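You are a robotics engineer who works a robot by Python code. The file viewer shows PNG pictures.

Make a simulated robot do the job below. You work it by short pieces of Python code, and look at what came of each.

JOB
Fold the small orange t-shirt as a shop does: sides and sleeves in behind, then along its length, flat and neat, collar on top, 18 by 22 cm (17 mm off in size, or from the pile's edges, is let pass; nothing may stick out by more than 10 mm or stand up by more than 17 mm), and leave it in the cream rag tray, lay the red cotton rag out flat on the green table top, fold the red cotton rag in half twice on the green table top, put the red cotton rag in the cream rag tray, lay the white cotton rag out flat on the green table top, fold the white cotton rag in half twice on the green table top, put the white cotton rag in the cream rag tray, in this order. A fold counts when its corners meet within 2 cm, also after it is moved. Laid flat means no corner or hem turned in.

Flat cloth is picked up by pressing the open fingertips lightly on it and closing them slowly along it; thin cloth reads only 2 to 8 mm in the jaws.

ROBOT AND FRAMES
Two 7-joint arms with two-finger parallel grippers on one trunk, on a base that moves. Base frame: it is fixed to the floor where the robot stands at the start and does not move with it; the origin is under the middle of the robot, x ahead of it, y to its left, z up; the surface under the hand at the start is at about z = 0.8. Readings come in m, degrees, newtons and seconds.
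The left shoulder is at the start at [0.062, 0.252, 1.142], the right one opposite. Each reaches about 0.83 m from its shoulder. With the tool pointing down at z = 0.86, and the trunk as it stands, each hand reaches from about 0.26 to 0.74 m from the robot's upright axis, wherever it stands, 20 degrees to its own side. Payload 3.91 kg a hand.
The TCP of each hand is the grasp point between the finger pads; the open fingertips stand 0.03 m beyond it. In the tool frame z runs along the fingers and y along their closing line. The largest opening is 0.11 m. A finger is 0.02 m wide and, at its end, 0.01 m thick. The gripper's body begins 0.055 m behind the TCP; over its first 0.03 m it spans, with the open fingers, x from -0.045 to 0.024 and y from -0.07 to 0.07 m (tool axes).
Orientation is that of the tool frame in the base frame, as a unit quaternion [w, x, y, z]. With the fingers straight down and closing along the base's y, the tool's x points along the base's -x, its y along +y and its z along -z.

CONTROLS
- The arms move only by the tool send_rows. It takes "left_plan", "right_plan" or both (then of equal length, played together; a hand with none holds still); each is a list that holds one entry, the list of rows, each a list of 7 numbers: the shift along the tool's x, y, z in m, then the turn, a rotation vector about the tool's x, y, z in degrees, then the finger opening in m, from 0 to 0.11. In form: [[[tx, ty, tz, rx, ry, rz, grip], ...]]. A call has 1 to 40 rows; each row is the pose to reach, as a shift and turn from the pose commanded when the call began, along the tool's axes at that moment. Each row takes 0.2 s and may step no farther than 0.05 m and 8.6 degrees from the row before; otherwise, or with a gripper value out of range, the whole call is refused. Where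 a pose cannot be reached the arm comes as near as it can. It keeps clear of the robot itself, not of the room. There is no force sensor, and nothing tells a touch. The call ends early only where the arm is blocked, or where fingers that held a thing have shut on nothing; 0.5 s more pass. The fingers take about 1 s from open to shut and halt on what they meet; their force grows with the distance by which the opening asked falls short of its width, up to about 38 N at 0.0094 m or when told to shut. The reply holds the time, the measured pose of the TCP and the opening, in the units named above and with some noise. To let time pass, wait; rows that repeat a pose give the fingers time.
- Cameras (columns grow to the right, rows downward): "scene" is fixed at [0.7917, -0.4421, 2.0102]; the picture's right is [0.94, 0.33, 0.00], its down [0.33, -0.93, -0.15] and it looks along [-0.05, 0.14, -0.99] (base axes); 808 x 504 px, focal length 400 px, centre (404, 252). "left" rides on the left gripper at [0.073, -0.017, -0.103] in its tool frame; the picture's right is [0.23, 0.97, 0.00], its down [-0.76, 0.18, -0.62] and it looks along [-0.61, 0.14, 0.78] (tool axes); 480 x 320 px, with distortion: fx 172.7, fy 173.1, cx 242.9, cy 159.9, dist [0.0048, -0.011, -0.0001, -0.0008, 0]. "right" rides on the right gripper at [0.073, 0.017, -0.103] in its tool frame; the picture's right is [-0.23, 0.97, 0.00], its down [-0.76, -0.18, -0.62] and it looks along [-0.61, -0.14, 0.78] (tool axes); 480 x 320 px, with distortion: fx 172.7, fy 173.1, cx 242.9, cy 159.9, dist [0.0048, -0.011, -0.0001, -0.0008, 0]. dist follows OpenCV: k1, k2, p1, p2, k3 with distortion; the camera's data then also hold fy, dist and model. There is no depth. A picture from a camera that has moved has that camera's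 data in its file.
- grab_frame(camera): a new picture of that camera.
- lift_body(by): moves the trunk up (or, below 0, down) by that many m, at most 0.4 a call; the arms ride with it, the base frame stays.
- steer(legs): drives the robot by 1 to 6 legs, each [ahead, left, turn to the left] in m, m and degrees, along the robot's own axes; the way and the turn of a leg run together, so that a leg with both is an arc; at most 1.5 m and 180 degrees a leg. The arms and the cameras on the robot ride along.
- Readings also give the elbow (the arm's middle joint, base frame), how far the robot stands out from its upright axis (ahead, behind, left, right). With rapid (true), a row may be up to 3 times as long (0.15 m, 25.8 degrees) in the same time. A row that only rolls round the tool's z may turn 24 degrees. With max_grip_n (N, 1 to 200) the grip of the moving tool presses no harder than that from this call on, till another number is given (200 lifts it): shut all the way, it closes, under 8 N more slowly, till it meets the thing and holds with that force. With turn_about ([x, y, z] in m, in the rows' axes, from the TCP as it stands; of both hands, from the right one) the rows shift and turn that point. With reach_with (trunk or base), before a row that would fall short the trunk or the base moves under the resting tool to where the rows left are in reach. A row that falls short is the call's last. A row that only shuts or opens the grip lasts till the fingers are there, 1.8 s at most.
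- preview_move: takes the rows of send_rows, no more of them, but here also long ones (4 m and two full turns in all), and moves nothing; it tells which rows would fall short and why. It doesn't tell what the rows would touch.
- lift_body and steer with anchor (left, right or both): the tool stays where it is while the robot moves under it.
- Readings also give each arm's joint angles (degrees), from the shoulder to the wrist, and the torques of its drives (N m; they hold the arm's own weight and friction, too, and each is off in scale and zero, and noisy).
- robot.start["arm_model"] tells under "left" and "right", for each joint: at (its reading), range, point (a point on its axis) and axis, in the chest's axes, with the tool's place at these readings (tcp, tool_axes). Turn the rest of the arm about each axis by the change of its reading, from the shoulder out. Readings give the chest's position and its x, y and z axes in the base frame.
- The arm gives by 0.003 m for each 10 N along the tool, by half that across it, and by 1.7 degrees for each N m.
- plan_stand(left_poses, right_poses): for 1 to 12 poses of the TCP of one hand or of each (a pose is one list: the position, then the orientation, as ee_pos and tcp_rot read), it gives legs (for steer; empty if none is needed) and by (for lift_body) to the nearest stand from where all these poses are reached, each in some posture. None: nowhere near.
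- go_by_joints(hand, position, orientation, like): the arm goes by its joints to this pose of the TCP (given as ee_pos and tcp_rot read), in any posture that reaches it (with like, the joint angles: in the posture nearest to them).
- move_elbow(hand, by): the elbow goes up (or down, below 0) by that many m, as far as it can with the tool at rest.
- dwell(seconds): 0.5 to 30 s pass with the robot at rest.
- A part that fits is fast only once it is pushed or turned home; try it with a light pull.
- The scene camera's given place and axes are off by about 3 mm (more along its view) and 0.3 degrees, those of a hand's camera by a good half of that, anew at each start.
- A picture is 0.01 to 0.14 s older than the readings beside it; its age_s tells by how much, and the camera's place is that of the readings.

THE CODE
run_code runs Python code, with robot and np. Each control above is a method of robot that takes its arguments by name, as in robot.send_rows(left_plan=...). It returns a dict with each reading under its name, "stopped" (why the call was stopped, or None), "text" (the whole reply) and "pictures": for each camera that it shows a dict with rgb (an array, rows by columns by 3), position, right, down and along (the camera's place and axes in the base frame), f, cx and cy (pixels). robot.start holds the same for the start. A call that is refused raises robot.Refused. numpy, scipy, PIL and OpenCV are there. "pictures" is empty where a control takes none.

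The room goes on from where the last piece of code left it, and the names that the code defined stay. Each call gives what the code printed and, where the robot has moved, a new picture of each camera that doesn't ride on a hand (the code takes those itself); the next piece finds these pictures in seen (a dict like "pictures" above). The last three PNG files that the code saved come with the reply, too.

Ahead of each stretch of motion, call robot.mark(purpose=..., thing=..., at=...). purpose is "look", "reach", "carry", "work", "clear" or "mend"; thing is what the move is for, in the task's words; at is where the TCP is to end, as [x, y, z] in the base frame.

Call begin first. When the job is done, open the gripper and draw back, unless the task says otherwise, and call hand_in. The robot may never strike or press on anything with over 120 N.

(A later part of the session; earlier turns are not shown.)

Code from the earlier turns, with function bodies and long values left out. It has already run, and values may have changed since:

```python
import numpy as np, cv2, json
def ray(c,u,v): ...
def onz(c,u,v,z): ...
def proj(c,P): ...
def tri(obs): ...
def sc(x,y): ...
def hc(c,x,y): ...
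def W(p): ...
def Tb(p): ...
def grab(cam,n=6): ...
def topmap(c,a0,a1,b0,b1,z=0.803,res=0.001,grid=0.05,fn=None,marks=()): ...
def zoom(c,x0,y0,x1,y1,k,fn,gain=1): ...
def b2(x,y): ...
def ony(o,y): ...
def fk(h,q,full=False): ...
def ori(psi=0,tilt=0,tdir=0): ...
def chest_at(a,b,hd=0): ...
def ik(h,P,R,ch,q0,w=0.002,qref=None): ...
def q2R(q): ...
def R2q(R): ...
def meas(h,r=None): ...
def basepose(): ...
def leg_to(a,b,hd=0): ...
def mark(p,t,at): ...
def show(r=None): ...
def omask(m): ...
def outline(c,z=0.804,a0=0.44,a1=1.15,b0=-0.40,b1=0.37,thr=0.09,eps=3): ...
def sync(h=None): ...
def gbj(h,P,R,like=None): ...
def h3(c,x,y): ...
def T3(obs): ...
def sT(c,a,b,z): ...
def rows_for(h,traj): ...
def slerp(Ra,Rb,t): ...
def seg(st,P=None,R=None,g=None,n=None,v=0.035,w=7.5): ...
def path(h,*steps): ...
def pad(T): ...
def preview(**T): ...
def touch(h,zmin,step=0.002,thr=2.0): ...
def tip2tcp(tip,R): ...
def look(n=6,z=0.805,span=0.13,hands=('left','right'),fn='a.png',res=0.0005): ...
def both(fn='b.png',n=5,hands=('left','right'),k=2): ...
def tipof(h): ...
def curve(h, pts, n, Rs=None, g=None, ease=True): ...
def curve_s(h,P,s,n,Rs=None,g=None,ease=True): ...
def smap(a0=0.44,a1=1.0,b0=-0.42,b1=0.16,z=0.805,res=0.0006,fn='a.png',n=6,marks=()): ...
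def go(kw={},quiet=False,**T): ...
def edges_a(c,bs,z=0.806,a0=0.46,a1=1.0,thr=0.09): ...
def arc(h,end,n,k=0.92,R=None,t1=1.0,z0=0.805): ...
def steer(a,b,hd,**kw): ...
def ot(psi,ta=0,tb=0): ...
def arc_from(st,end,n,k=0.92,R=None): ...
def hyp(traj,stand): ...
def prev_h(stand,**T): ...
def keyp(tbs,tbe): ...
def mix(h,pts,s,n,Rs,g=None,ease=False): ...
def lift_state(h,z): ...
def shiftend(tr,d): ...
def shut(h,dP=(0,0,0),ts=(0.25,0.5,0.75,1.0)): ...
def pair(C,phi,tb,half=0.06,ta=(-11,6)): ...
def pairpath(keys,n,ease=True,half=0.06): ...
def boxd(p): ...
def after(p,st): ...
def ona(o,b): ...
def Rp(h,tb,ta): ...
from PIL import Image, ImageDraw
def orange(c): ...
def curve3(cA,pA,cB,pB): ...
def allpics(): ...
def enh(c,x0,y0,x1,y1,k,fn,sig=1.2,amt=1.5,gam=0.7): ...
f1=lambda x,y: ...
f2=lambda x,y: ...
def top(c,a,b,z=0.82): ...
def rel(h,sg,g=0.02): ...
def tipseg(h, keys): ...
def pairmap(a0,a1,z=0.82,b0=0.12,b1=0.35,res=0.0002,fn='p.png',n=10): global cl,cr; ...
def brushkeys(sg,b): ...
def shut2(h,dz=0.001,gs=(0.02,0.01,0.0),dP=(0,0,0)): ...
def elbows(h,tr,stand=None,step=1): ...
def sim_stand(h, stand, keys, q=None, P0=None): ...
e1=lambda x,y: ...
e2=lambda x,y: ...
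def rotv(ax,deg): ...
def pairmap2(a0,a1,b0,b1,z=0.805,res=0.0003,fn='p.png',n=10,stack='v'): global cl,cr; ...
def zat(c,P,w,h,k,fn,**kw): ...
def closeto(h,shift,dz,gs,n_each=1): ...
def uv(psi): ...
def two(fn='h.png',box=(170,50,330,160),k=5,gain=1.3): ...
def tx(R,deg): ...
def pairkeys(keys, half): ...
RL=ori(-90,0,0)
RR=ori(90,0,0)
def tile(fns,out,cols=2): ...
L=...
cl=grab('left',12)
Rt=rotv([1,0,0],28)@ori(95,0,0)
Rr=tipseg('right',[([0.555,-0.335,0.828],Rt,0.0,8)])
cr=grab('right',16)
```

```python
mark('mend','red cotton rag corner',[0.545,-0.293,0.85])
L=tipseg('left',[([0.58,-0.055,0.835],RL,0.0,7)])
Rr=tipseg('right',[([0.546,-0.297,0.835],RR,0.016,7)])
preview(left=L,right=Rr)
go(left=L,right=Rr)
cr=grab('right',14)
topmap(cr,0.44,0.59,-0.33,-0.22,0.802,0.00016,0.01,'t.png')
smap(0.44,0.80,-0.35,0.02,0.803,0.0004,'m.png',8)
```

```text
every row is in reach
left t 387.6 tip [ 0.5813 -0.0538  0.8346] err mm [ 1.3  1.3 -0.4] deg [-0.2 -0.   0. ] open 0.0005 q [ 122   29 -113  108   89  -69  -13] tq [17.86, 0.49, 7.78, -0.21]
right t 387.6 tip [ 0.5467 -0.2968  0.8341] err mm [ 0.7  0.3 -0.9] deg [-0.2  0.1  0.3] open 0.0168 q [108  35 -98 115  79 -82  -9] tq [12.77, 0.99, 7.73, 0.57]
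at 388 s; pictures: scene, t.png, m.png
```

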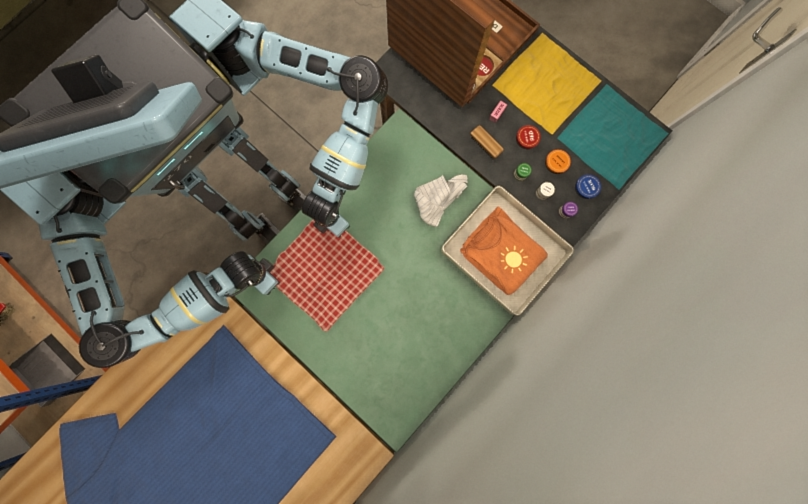

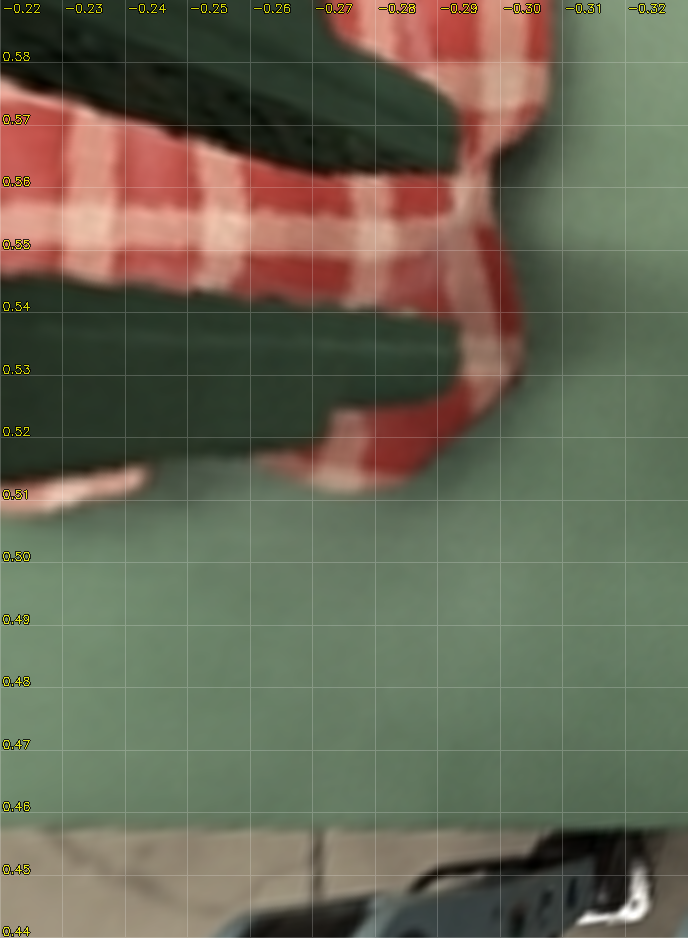

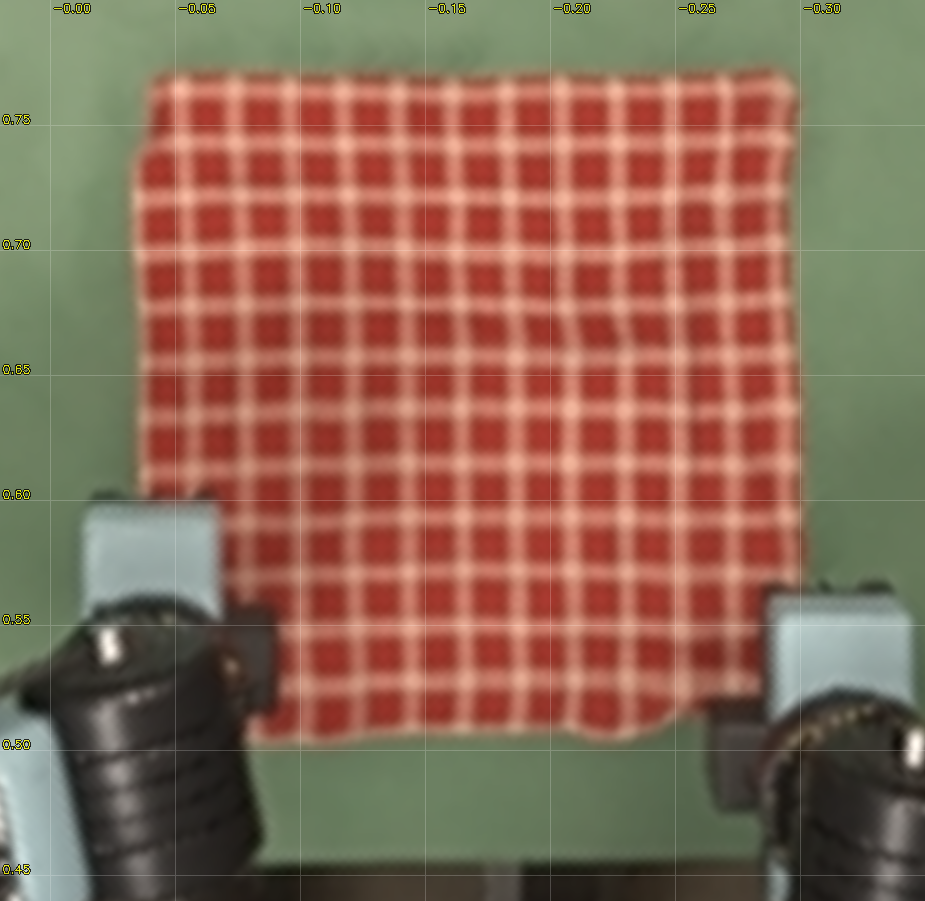

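```python
L=tipseg('left',[([0.58,-0.055,0.8022],RL,0.0,3),([0.493,-0.055,0.8022],RL,0.0,7)])
Rr=tipseg('right',[([0.5415,-0.2945,0.8022],RR,0.016,3),([0.4545,-0.2945,0.8022],RR,0.016,7)])
preview(left=L,right=Rr)
go(left=L,right=Rr)
cr=grab('right',12)
zat(cr,[0.445,-0.29,0.80],120,80,9,'r.png',gam=0.7)
topmap(cr,0.40,0.50,-0.33,-0.22,0.802,0.00013,0.01,'t.png')
```

```text
every row is in reach
left t 390.1 tip [ 0.4949 -0.0545  0.8037] err mm [1.8 0.6 1.5] deg [-0.2 -0.1  0. ] open 0.0005 q [ 118   31 -117  123   77  -68    4] tq [13.69, 0.79, 5.23, 1.45]
right t 390.1 tip [ 0.456  -0.2943  0.8031] err mm [1.3 0.2 0.9] deg [-0.1 -0.3  0.1] open 0.0158 q [ 103   37 -102  131   69  -82    6] tq [9.75, -0.12, 4.39, 1.32]
r.png 196 91 9
at 390 s; pictures: scene, r.png, t.png
```

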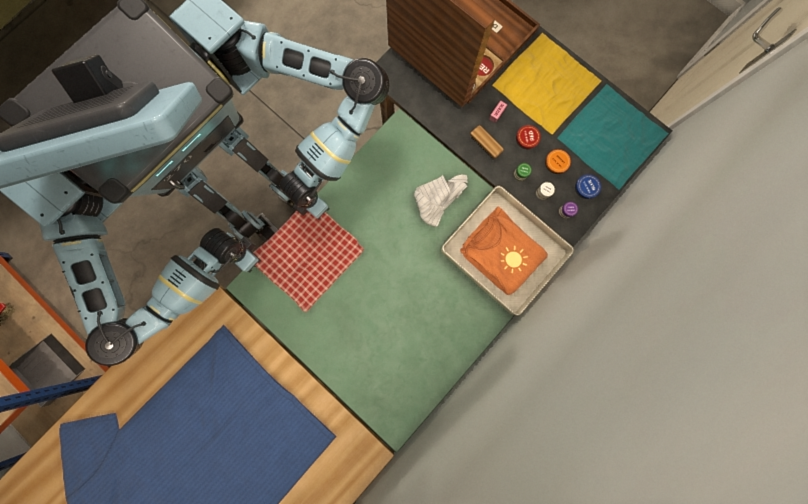

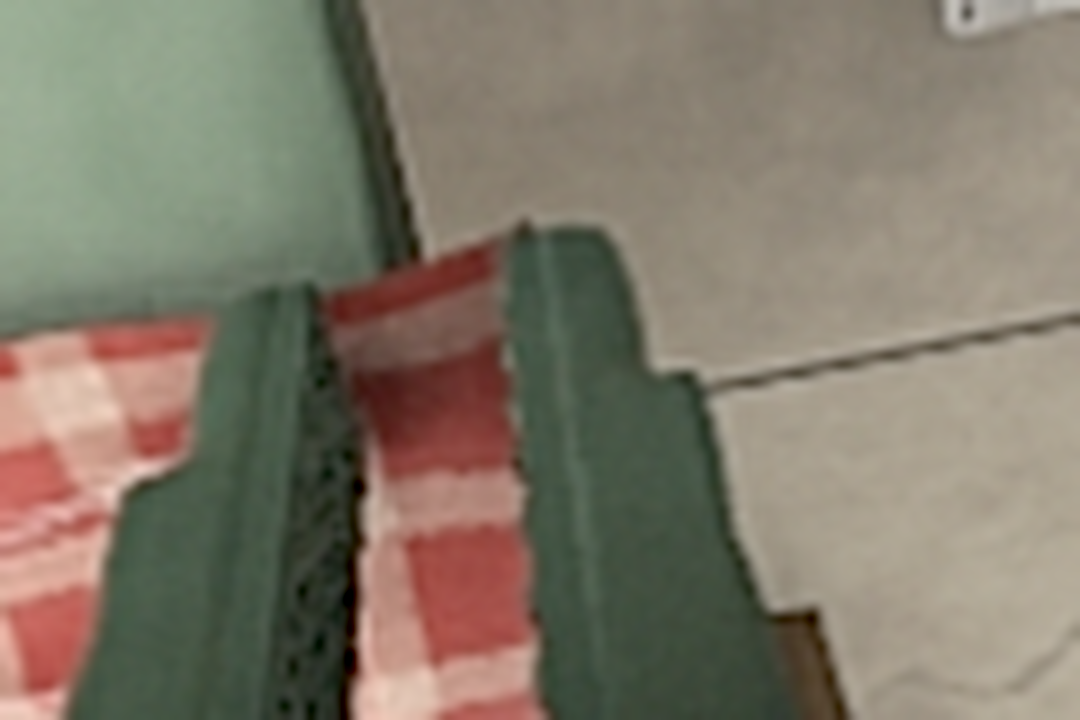

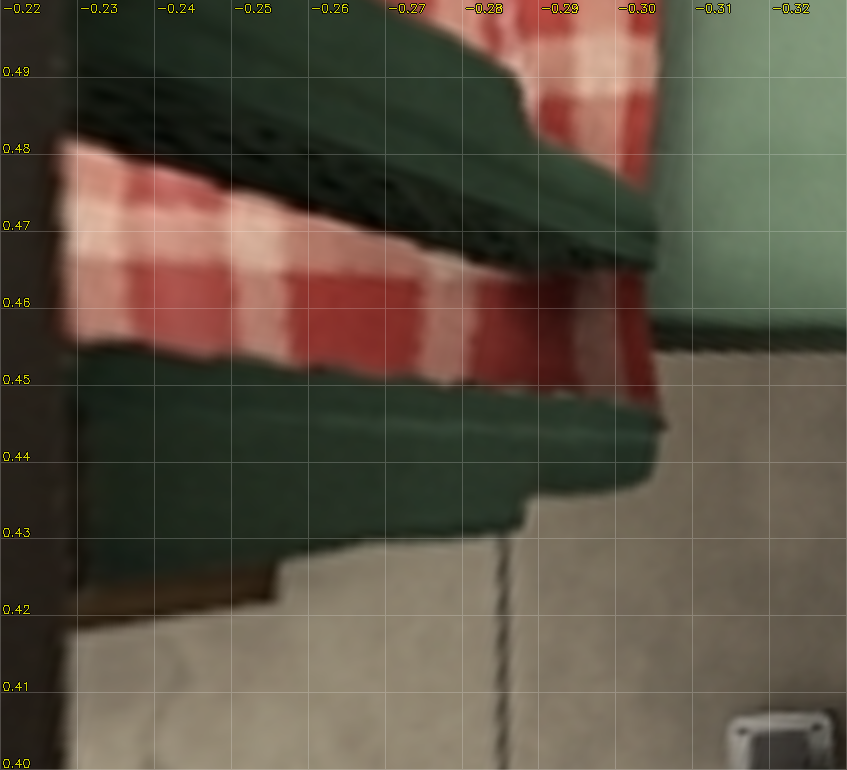

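```python
L=tipseg('left',[([0.495,-0.055,0.825],RL,0.0,2),([0.665,-0.095,0.83],RL,0.0,5),([0.675,-0.10,0.8022],RL,0.0,3)])
preview(left=L); go(left=L)
mark('work','red cotton rag',[0.65,-0.2,0.832])
L=tipseg('left',[([0.715,-0.10,0.8022],RL,0.0,8),([0.762,-0.10,0.8022],RL,0.0,6),([0.762,-0.098,0.825],RL,0.0,2),([0.755,-0.05,0.85],RL,0.03,3)])
Rr=tipseg('right',[([0.4945,-0.2945,0.8015],RR,0.016,8),([0.5415,-0.2945,0.8018],RR,0.016,6),([0.543,-0.295,0.825],RR,0.016,2),([0.575,-0.305,0.85],RR,0.016,3)])
preview(left=L,right=Rr); go(left=L,right=Rr)
cr=grab('right',12)
zat(cr,[0.53,-0.28,0.805],120,80,9,'r.png',gam=0.8)
smap(0.46,0.80,-0.35,0.02,0.803,0.0004,'m.png',10)
```

```text
every row is in reach
left t 393.1 tip [ 0.676  -0.0988  0.8041] err mm [1.1 1.2 1.9] deg [-0.1  0.1  0. ] open 0.0002 q [ 114   15 -110   78   93  -70  -28] tq [17.82, 0.21, 5.98, -0.56]
every row is in reach
left t 397.4 tip [ 0.7562 -0.0487  0.8495] err mm [ 1.2  1.4 -0.5] deg [-0.1  0.1 -0.2] open 0.0305 q [ 116   14 -106   58   98  -77  -47] tq [22.57, 0.59, 6.37, -1.18]
right t 397.4 tip [ 0.5765 -0.3046  0.8489] err mm [ 1.4  0.4 -1.1] deg [-0.1 -0.1  0.1] open 0.0156 q [109  36 -96 110  82 -83 -15] tq [13.61, 0.88, 7.58, 0.31]
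r.png 228 82 9
at 397 s; pictures: scene, r.png, m.png
```

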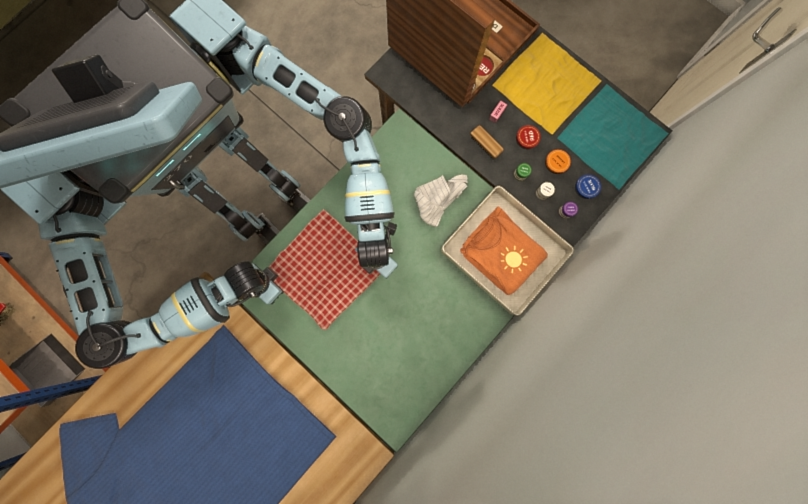

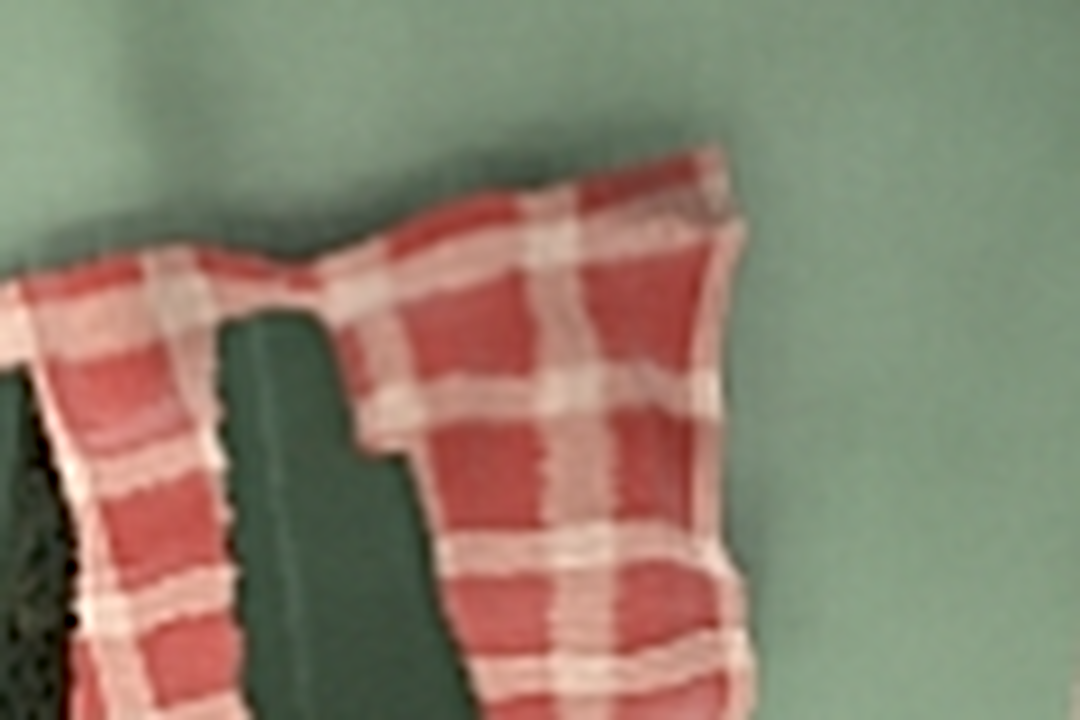

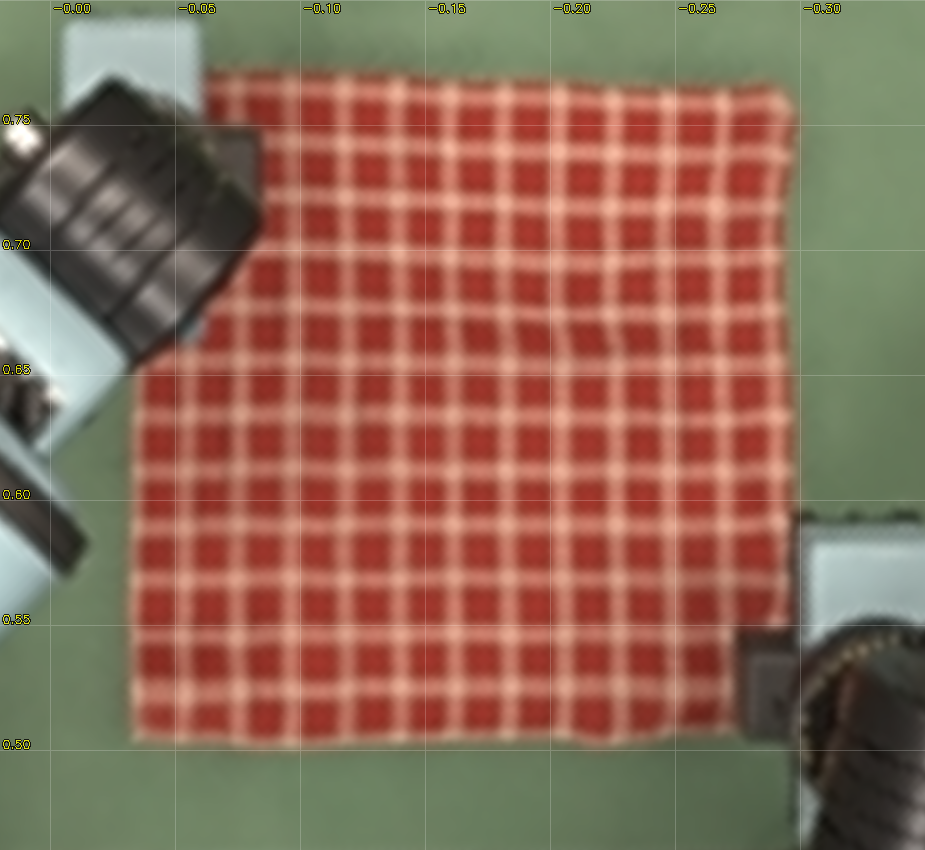

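```python
def prev_keys(Lk,Rk,stand=None):
    L=[[tip2tcp(np.array(t,float),R),R,0.03] for t,R in Lk]; Rr=[[tip2tcp(np.array(t,float),R),R,0.03] for t,R in Rk]
    if stand is None: return preview(left=L,right=Rr)
    return prev_h(stand,left=L,right=Rr)
def side(a): return [([a,-0.29,0.87],ot(0,0,4)),([a,-0.29,0.803],ot(0,0,4)),([a,-0.26,0.88],ot(0,0,0)),([a,-0.17,0.925],ot(0,0,-5)),([a,-0.08,0.875],ot(0,0,-10)),([a,-0.055,0.81],ot(0,0,-12)),([a,-0.02,0.81],ot(0,0,-5))]
print('left near'); prev_keys(side(0.52),side(0.757))
print('left far'); prev_keys(side(0.757),side(0.52))
```

```text
left near
right hand would fall short: row 5, 6, 7 (row 5: the arm is stretched; short by 0.094 m and 5.0 degrees; no clear posture reaches the last pose from here; it does with the base 0.071 m ahead and 0.071 to the left and the trunk moved by -0.3; with reach_with the robot looks for a place from which the rows are in reach)
left far
left hand would fall short: row 1, 2, 3, 4 (row 1: the arm would meet the robot's body; short by 0.096 m and 36.0 degrees; another posture of the arm reaches the last pose; with reach_with the robot looks for a place from which the rows are in reach)
at 397 s; pictures: scene
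```

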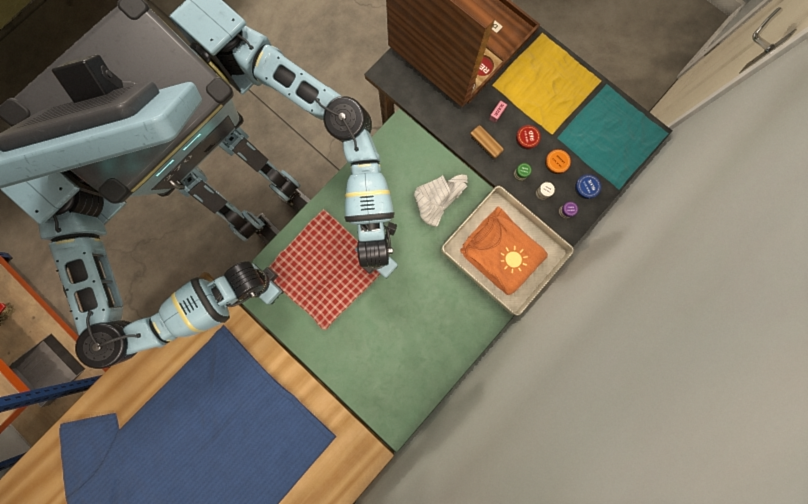

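```python
import time
c=smap(0.42,1.2,-0.45,0.42,z=0.805,res=0.0008)
```

```text
at 397 s; pictures: a.png
```

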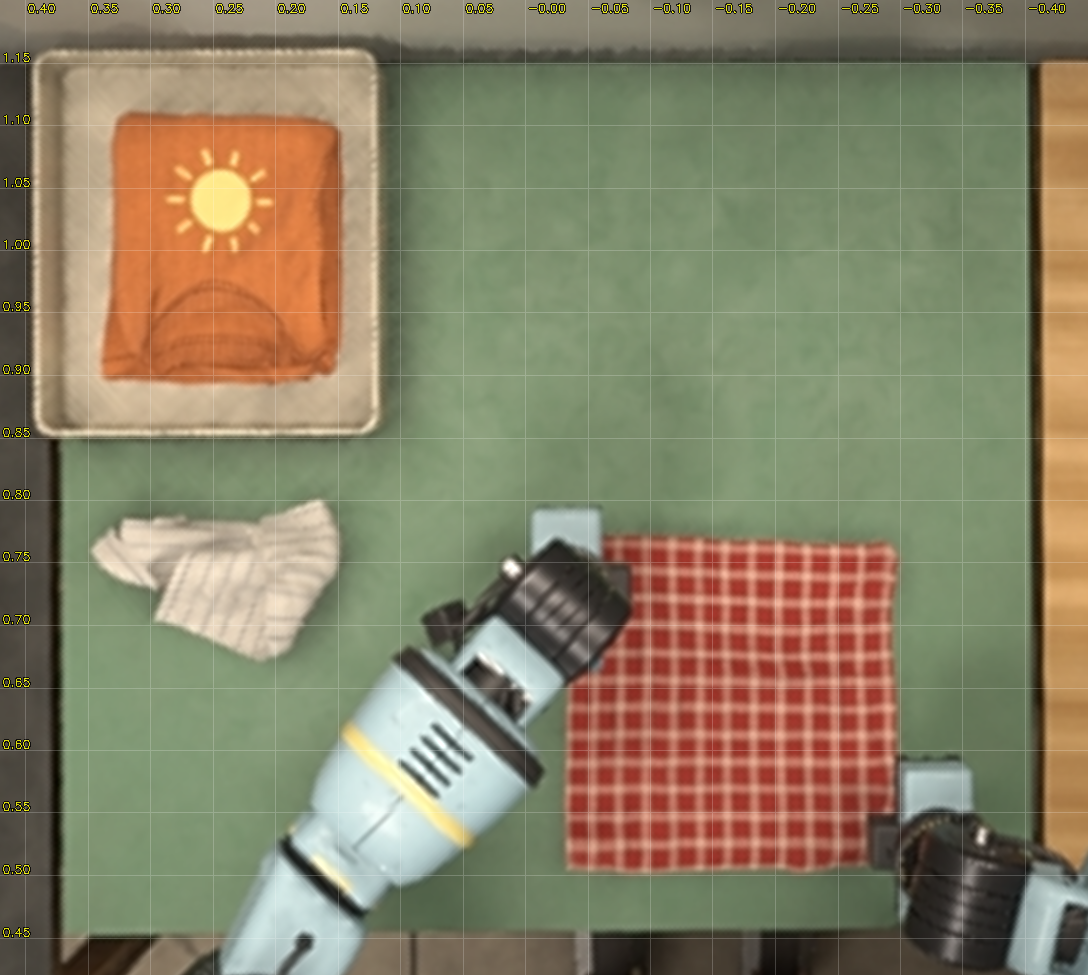

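```python
show()
cs=both('b.png',6)
pairmap2(0.48,0.82,-0.34,0.0,z=0.803,res=0.0005,stack='h')
Image.fromarray(grab('scene',3)['rgb']).resize((1616,1008),Image.BICUBIC).save('s.png')
```

```text
t 397.4 stopped None base [ 0.123 -0.169 -0.1  ] chest [ 0.168 -0.17   1.155]
  left [ 0.7562 -0.0486  0.8795] z [-0. -0. -1.] x [ 0.  1. -0.] open 0.0305 q [115.6, 14.1, -105.6, 57.7, 98.5, -76.6, -47.3] elb [0.52 0.13 1.14]
  right [ 0.5764 -0.3046  0.8789] z [ 0. -0. -1.] x [ 0. -1.  0.] open 0.0156 q [109.3, 35.5, -95.6, 110.3, 81.6, -83.0, -14.6] elb [ 0.47 -0.59  1.11]
cams [0.7388 0.024  0.9824] [ 0.56   -0.3769  0.9819]
at 397 s; pictures: b.png, p.png, s.png
```

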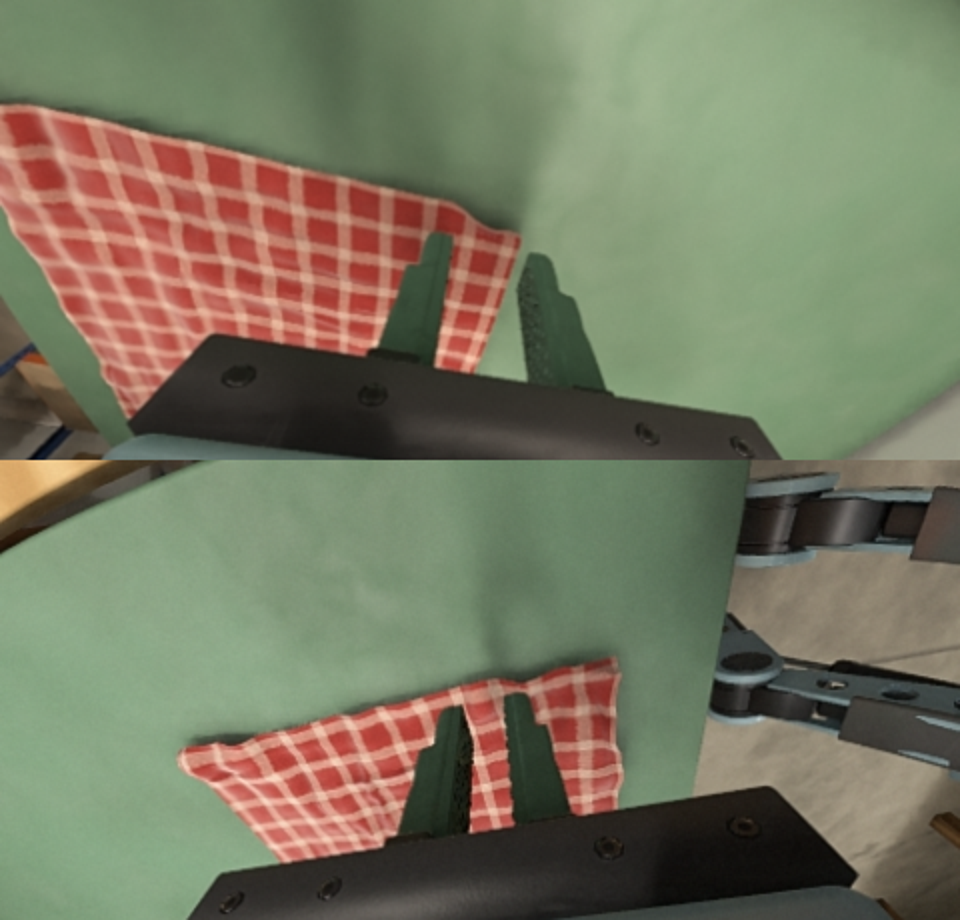

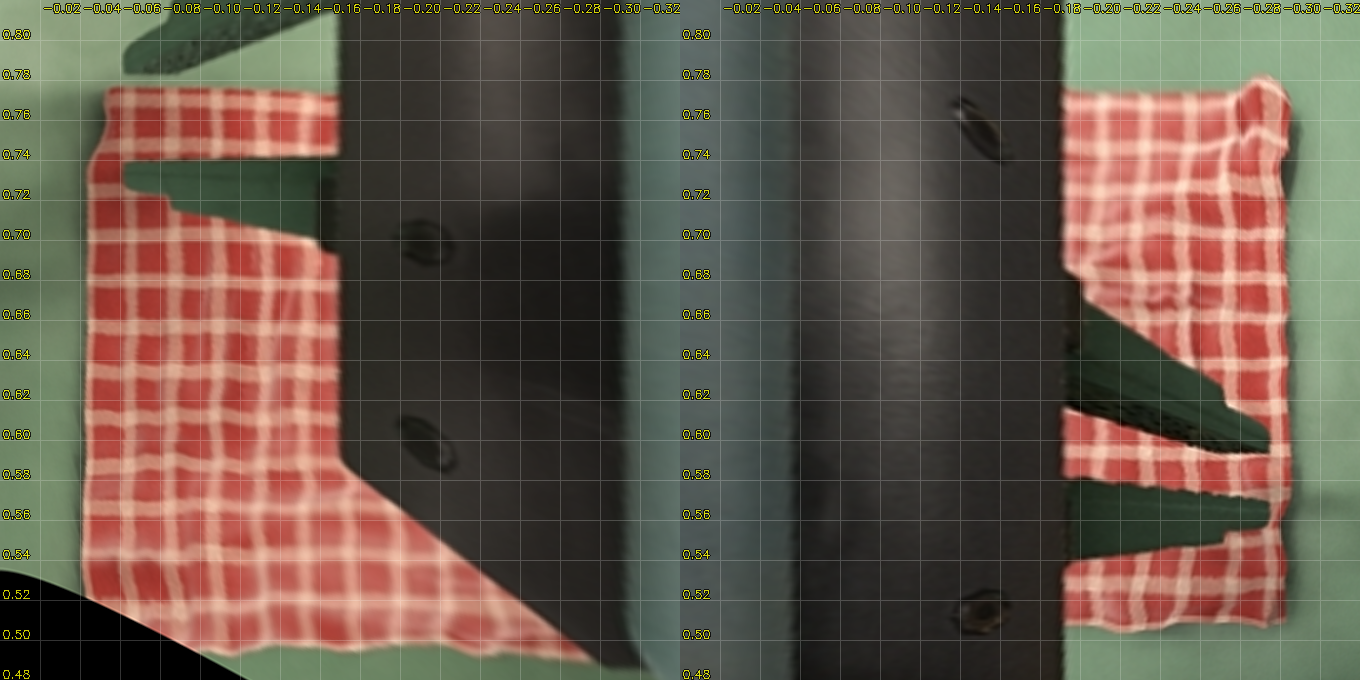

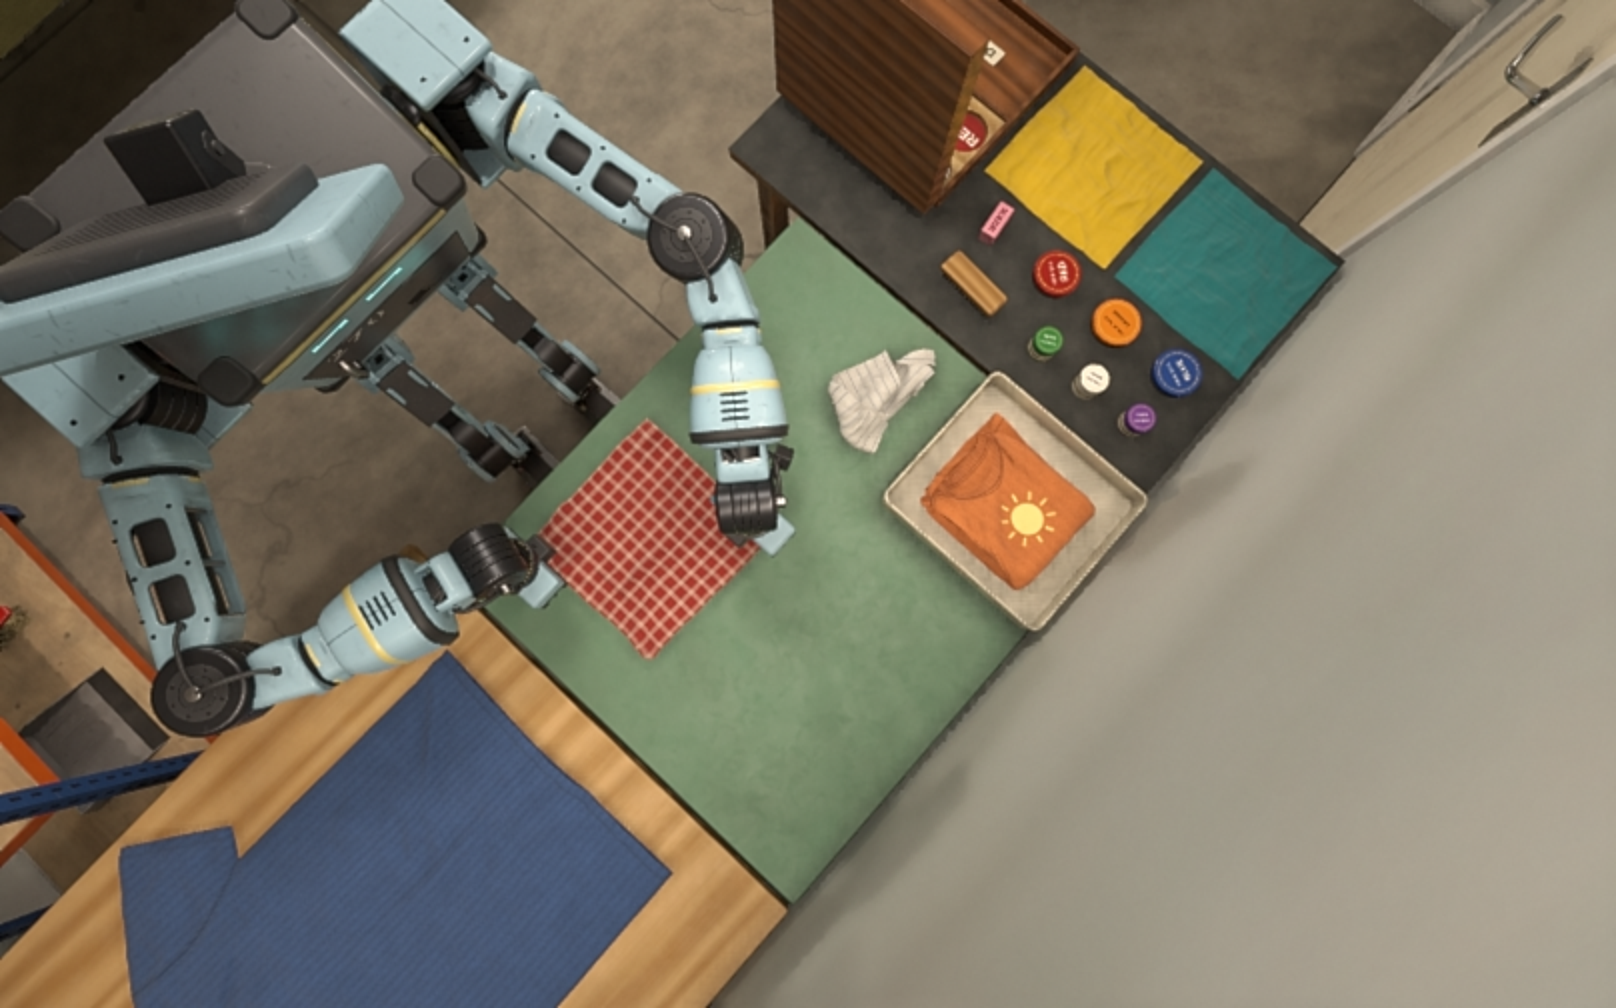

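```python
zat(cl,(0.755,-0.05,0.805),110,80,7,'l2.png'); zat(cr,(0.76,-0.295,0.805),110,80,7,'r2.png'); tile(['l2.png','r2.png'],'h.png')
def PK(a,b,z,phi,ta,half,tb=0):
    yy,ff=uv(phi); T=rotv(-yy,ta) if ta else np.eye(3); C=np.array([a,b,z])
    return (C+yy*half,T@rotv(ff,-tb)@ori(phi-90)),(C-yy*half,T@rotv(ff,tb)@ori(phi+90))
def pv(keys,stand=None):
    K=[PK(*k) for k in keys]; r=prev_keys([k[0] for k in K],[k[1] for k in K],stand)
    if stand is not None: print(r[:900])
print(PK(0.6,-0.17,0.8,0,20,0.06,10))
pv([(0.641,-0.174,0.803,0,0,0.116),(0.76,-0.174,0.955,0,10,0.116),(0.60,-0.174,0.81,0,30,0.116)])
for half,tb in((0.056,0),(0.056,8),(0.056,15)):
    print('--',half,tb)
    pv([(0.66,-0.174,0.85,0,0,0.1,0),(0.66,-0.174,0.85,0,0,half,tb),(0.66,-0.174,0.85,45,0,half,tb),(0.66,-0.174,0.805,90,0,half,tb)])
    pv([(0.66,-0.174,0.85,0,0,0.1,0),(0.66,-0.174,0.85,0,0,half,tb),(0.66,-0.174,0.85,-45,0,half,tb),(0.66,-0.174,0.805,-90,0,half,tb)])
```

```text
l2.png 187 71 7
r2.png 47 109 7
((array([ 0.6 , -0.11,  0.8 ]), array([[ 0.0594,  0.9397,  0.3368],
       [ 0.9848,  0.    , -0.1736],
       [-0.1632,  0.342 , -0.9254]])), (array([ 0.6 , -0.23,  0.8 ]), array([[ 0.0594, -0.9397,  0.3368],
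       [-0.9848,  0.    ,  0.1736],
       [-0.1632, -0.342 , -0.9254]])))
every row is in reach
-- 0.056 0
left hand would fall short: row 4 (row 4: the arm would meet the other arm; short by 0.006 m and 4.0 degrees; another posture of the arm reaches the last pose; with reach_with the robot looks for a place from which the rows are in reach)
right hand would fall short: row 4 (row 4: the arm would meet the other arm; short by 0.008 m and 6.0 degrees; another posture of the arm reaches the last pose; with reach_with the robot looks for a place from which the rows are in reach)
every row is in reach
-- 0.056 8
every row is in reach
every row is in reach
-- 0.056 15
right hand would fall short: row 4 (row 4: the arm is stretched; short by 0.011 m and 7.0 degrees; the last pose is in reach with the trunk moved by -0.05 m; with reach_with the robot looks for a place from which the rows are in reach)
left hand would fall short: row 4 (row 4: the arm is stretched; short by 0.011 m and 7.0 degrees; the last pose is in reach with the trunk moved by -0.05 m; with reach_with the robot looks for a place from which the rows are in reach)
at 397 s; pictures: scene, h.png
```

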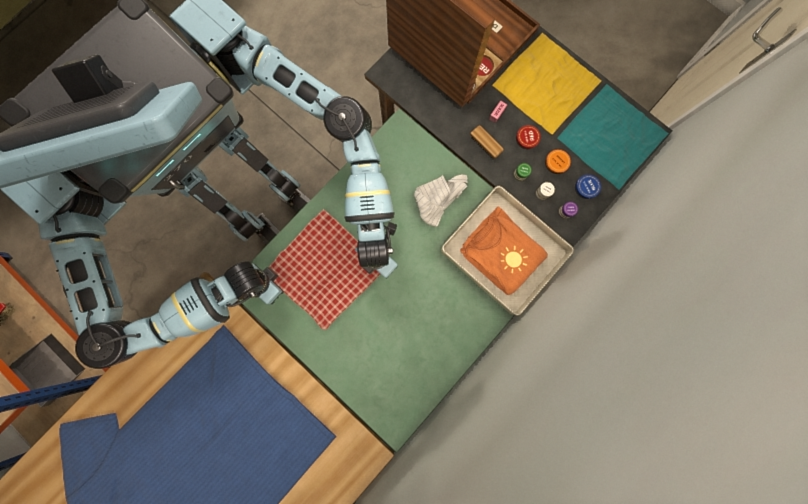

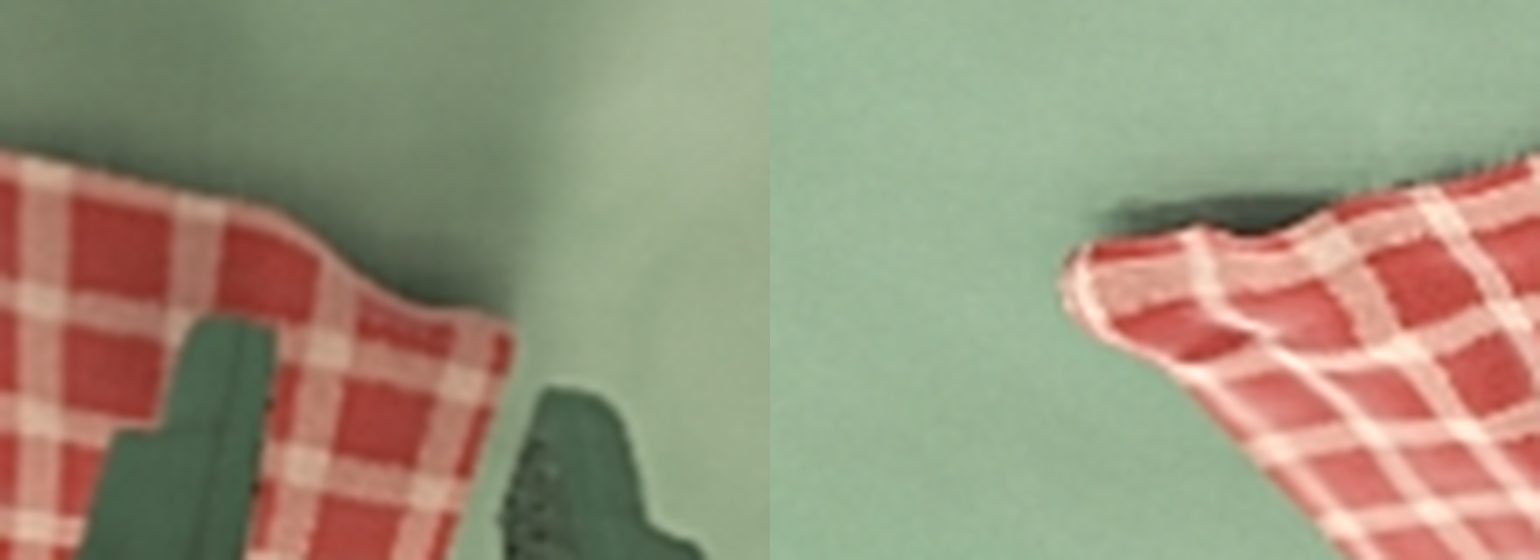

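```python
mark('reach','red cotton rag',(0.641,-0.058,0.833))
L=tipseg('left',[((0.72,-0.052,0.865),RL,0.033,2),((0.665,-0.056,0.855),RL,0.036,2),((0.641,-0.058,0.835),tx(RL,0.7),0.036,3)])
R_=tipseg('right',[((0.595,-0.30,0.865),RR,0.024,2),((0.625,-0.294,0.855),RR,0.036,2),((0.641,-0.290,0.835),RR,0.036,3)])
go(left=L,right=R_)
pairmap2(0.49,0.80,-0.33,-0.02,z=0.803,res=0.0004,stack='h')
```

```text
left t 399.3 tip [ 0.6421 -0.0567  0.8346] err mm [ 1.2  1.3 -0.4] deg [-0.   0.1 -0.2] open 0.0365 q [ 119   25 -110   92   93  -72  -24] tq [19.74, 0.66, 7.75, -0.33]
right t 399.3 tip [ 0.6416 -0.2893  0.8348] err mm [ 0.6  0.5 -0.2] deg [ 0.3 -0.   0.1] open 0.0358 q [109  28 -95  93  83 -81 -24] tq [14.59, 0.88, 7.85, 0.16]
cams [0.627  0.0155 0.9679] [ 0.6257 -0.3621  0.9674]
at 399 s; pictures: scene, p.png
```

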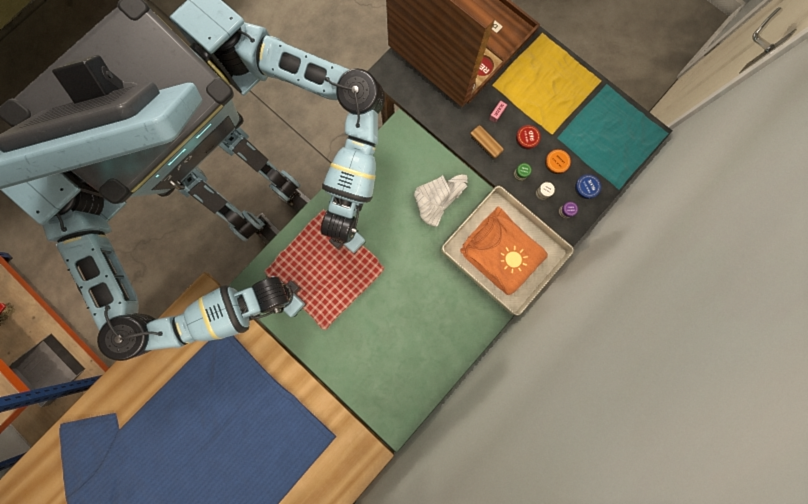

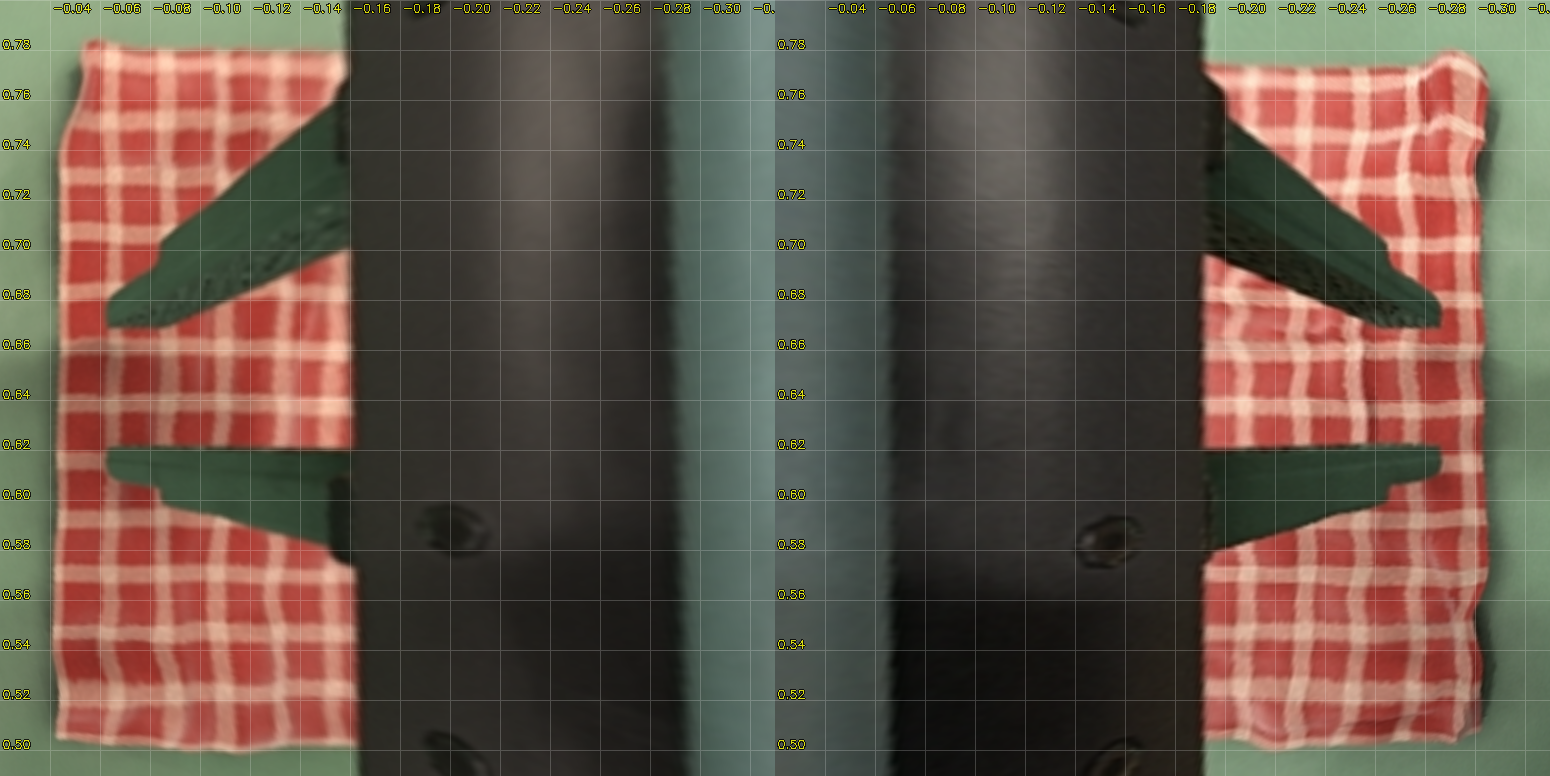

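```python
mark('reach','red cotton rag',(0.641,-0.057,0.832))
RLt=tx(RL,0.7)
L=tipseg('left',[((0.641,-0.0575,0.812),RLt,0.036,2),((0.641,-0.0575,0.8015),RLt,0.036,3)])
R_=tipseg('right',[((0.6408,-0.2905,0.812),RR,0.036,2),((0.6408,-0.2905,0.8015),RR,0.036,3)])
go(left=L,right=R_)
cl=grab('left',4); cr=grab('right',4); two('h0.png',box=(160,70,340,190),k=4,gain=1.1)
gs=[0.031,0.026,0.021,0.016,0.011,0.0,0.0]
go(left=closeto('left',(0,0.001,0),0.0003,gs),right=closeto('right',(0,-0.001,0),0.0003,gs))
cl=grab('left',6); cr=grab('right',6); two('h.png',box=(160,70,340,190),k=4,gain=1.1)
pairmap2(0.49,0.80,-0.33,-0.02,z=0.806,res=0.0004,stack='h')
```

```text
left t 401.2 tip [ 0.6428 -0.0566  0.804 ] err mm [1.5 1.  2.5] deg [-0.1 -0.6 -0.2] open 0.0355 q [ 116   25 -111   91   90  -69  -24] tq [17.14, 0.4, 5.63, -0.16]
right t 401.2 tip [ 0.6415 -0.2906  0.8036] err mm [ 0.7 -0.2  2.1] deg [ 0.3 -0.   0.1] open 0.0358 q [106  28 -96  91  80 -79 -25] tq [12.77, 0.04, 5.57, 0.39]
left t 413.8 tip [ 0.6425 -0.0558  0.804 ] err mm [1.5 0.7 2.2] deg [ 0. -0.  0.] open 0.0022 q [ 116   24 -112   90   91  -69  -24] tq [16.69, 0.5, 5.98, -0.1]
right t 413.8 tip [ 0.6416 -0.2905  0.8036] err mm [0.7 0.9 1.8] deg [ 0.2 -0.3  0.3] open 0.0019 q [105  28 -96  91  80 -79 -25] tq [12.52, 1.4, 5.49, -0.05]
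cams [0.6265 0.0163 0.9374] [ 0.625  -0.3634  0.9363]
at 414 s; pictures: scene, h0.png, h.png, p.png
```

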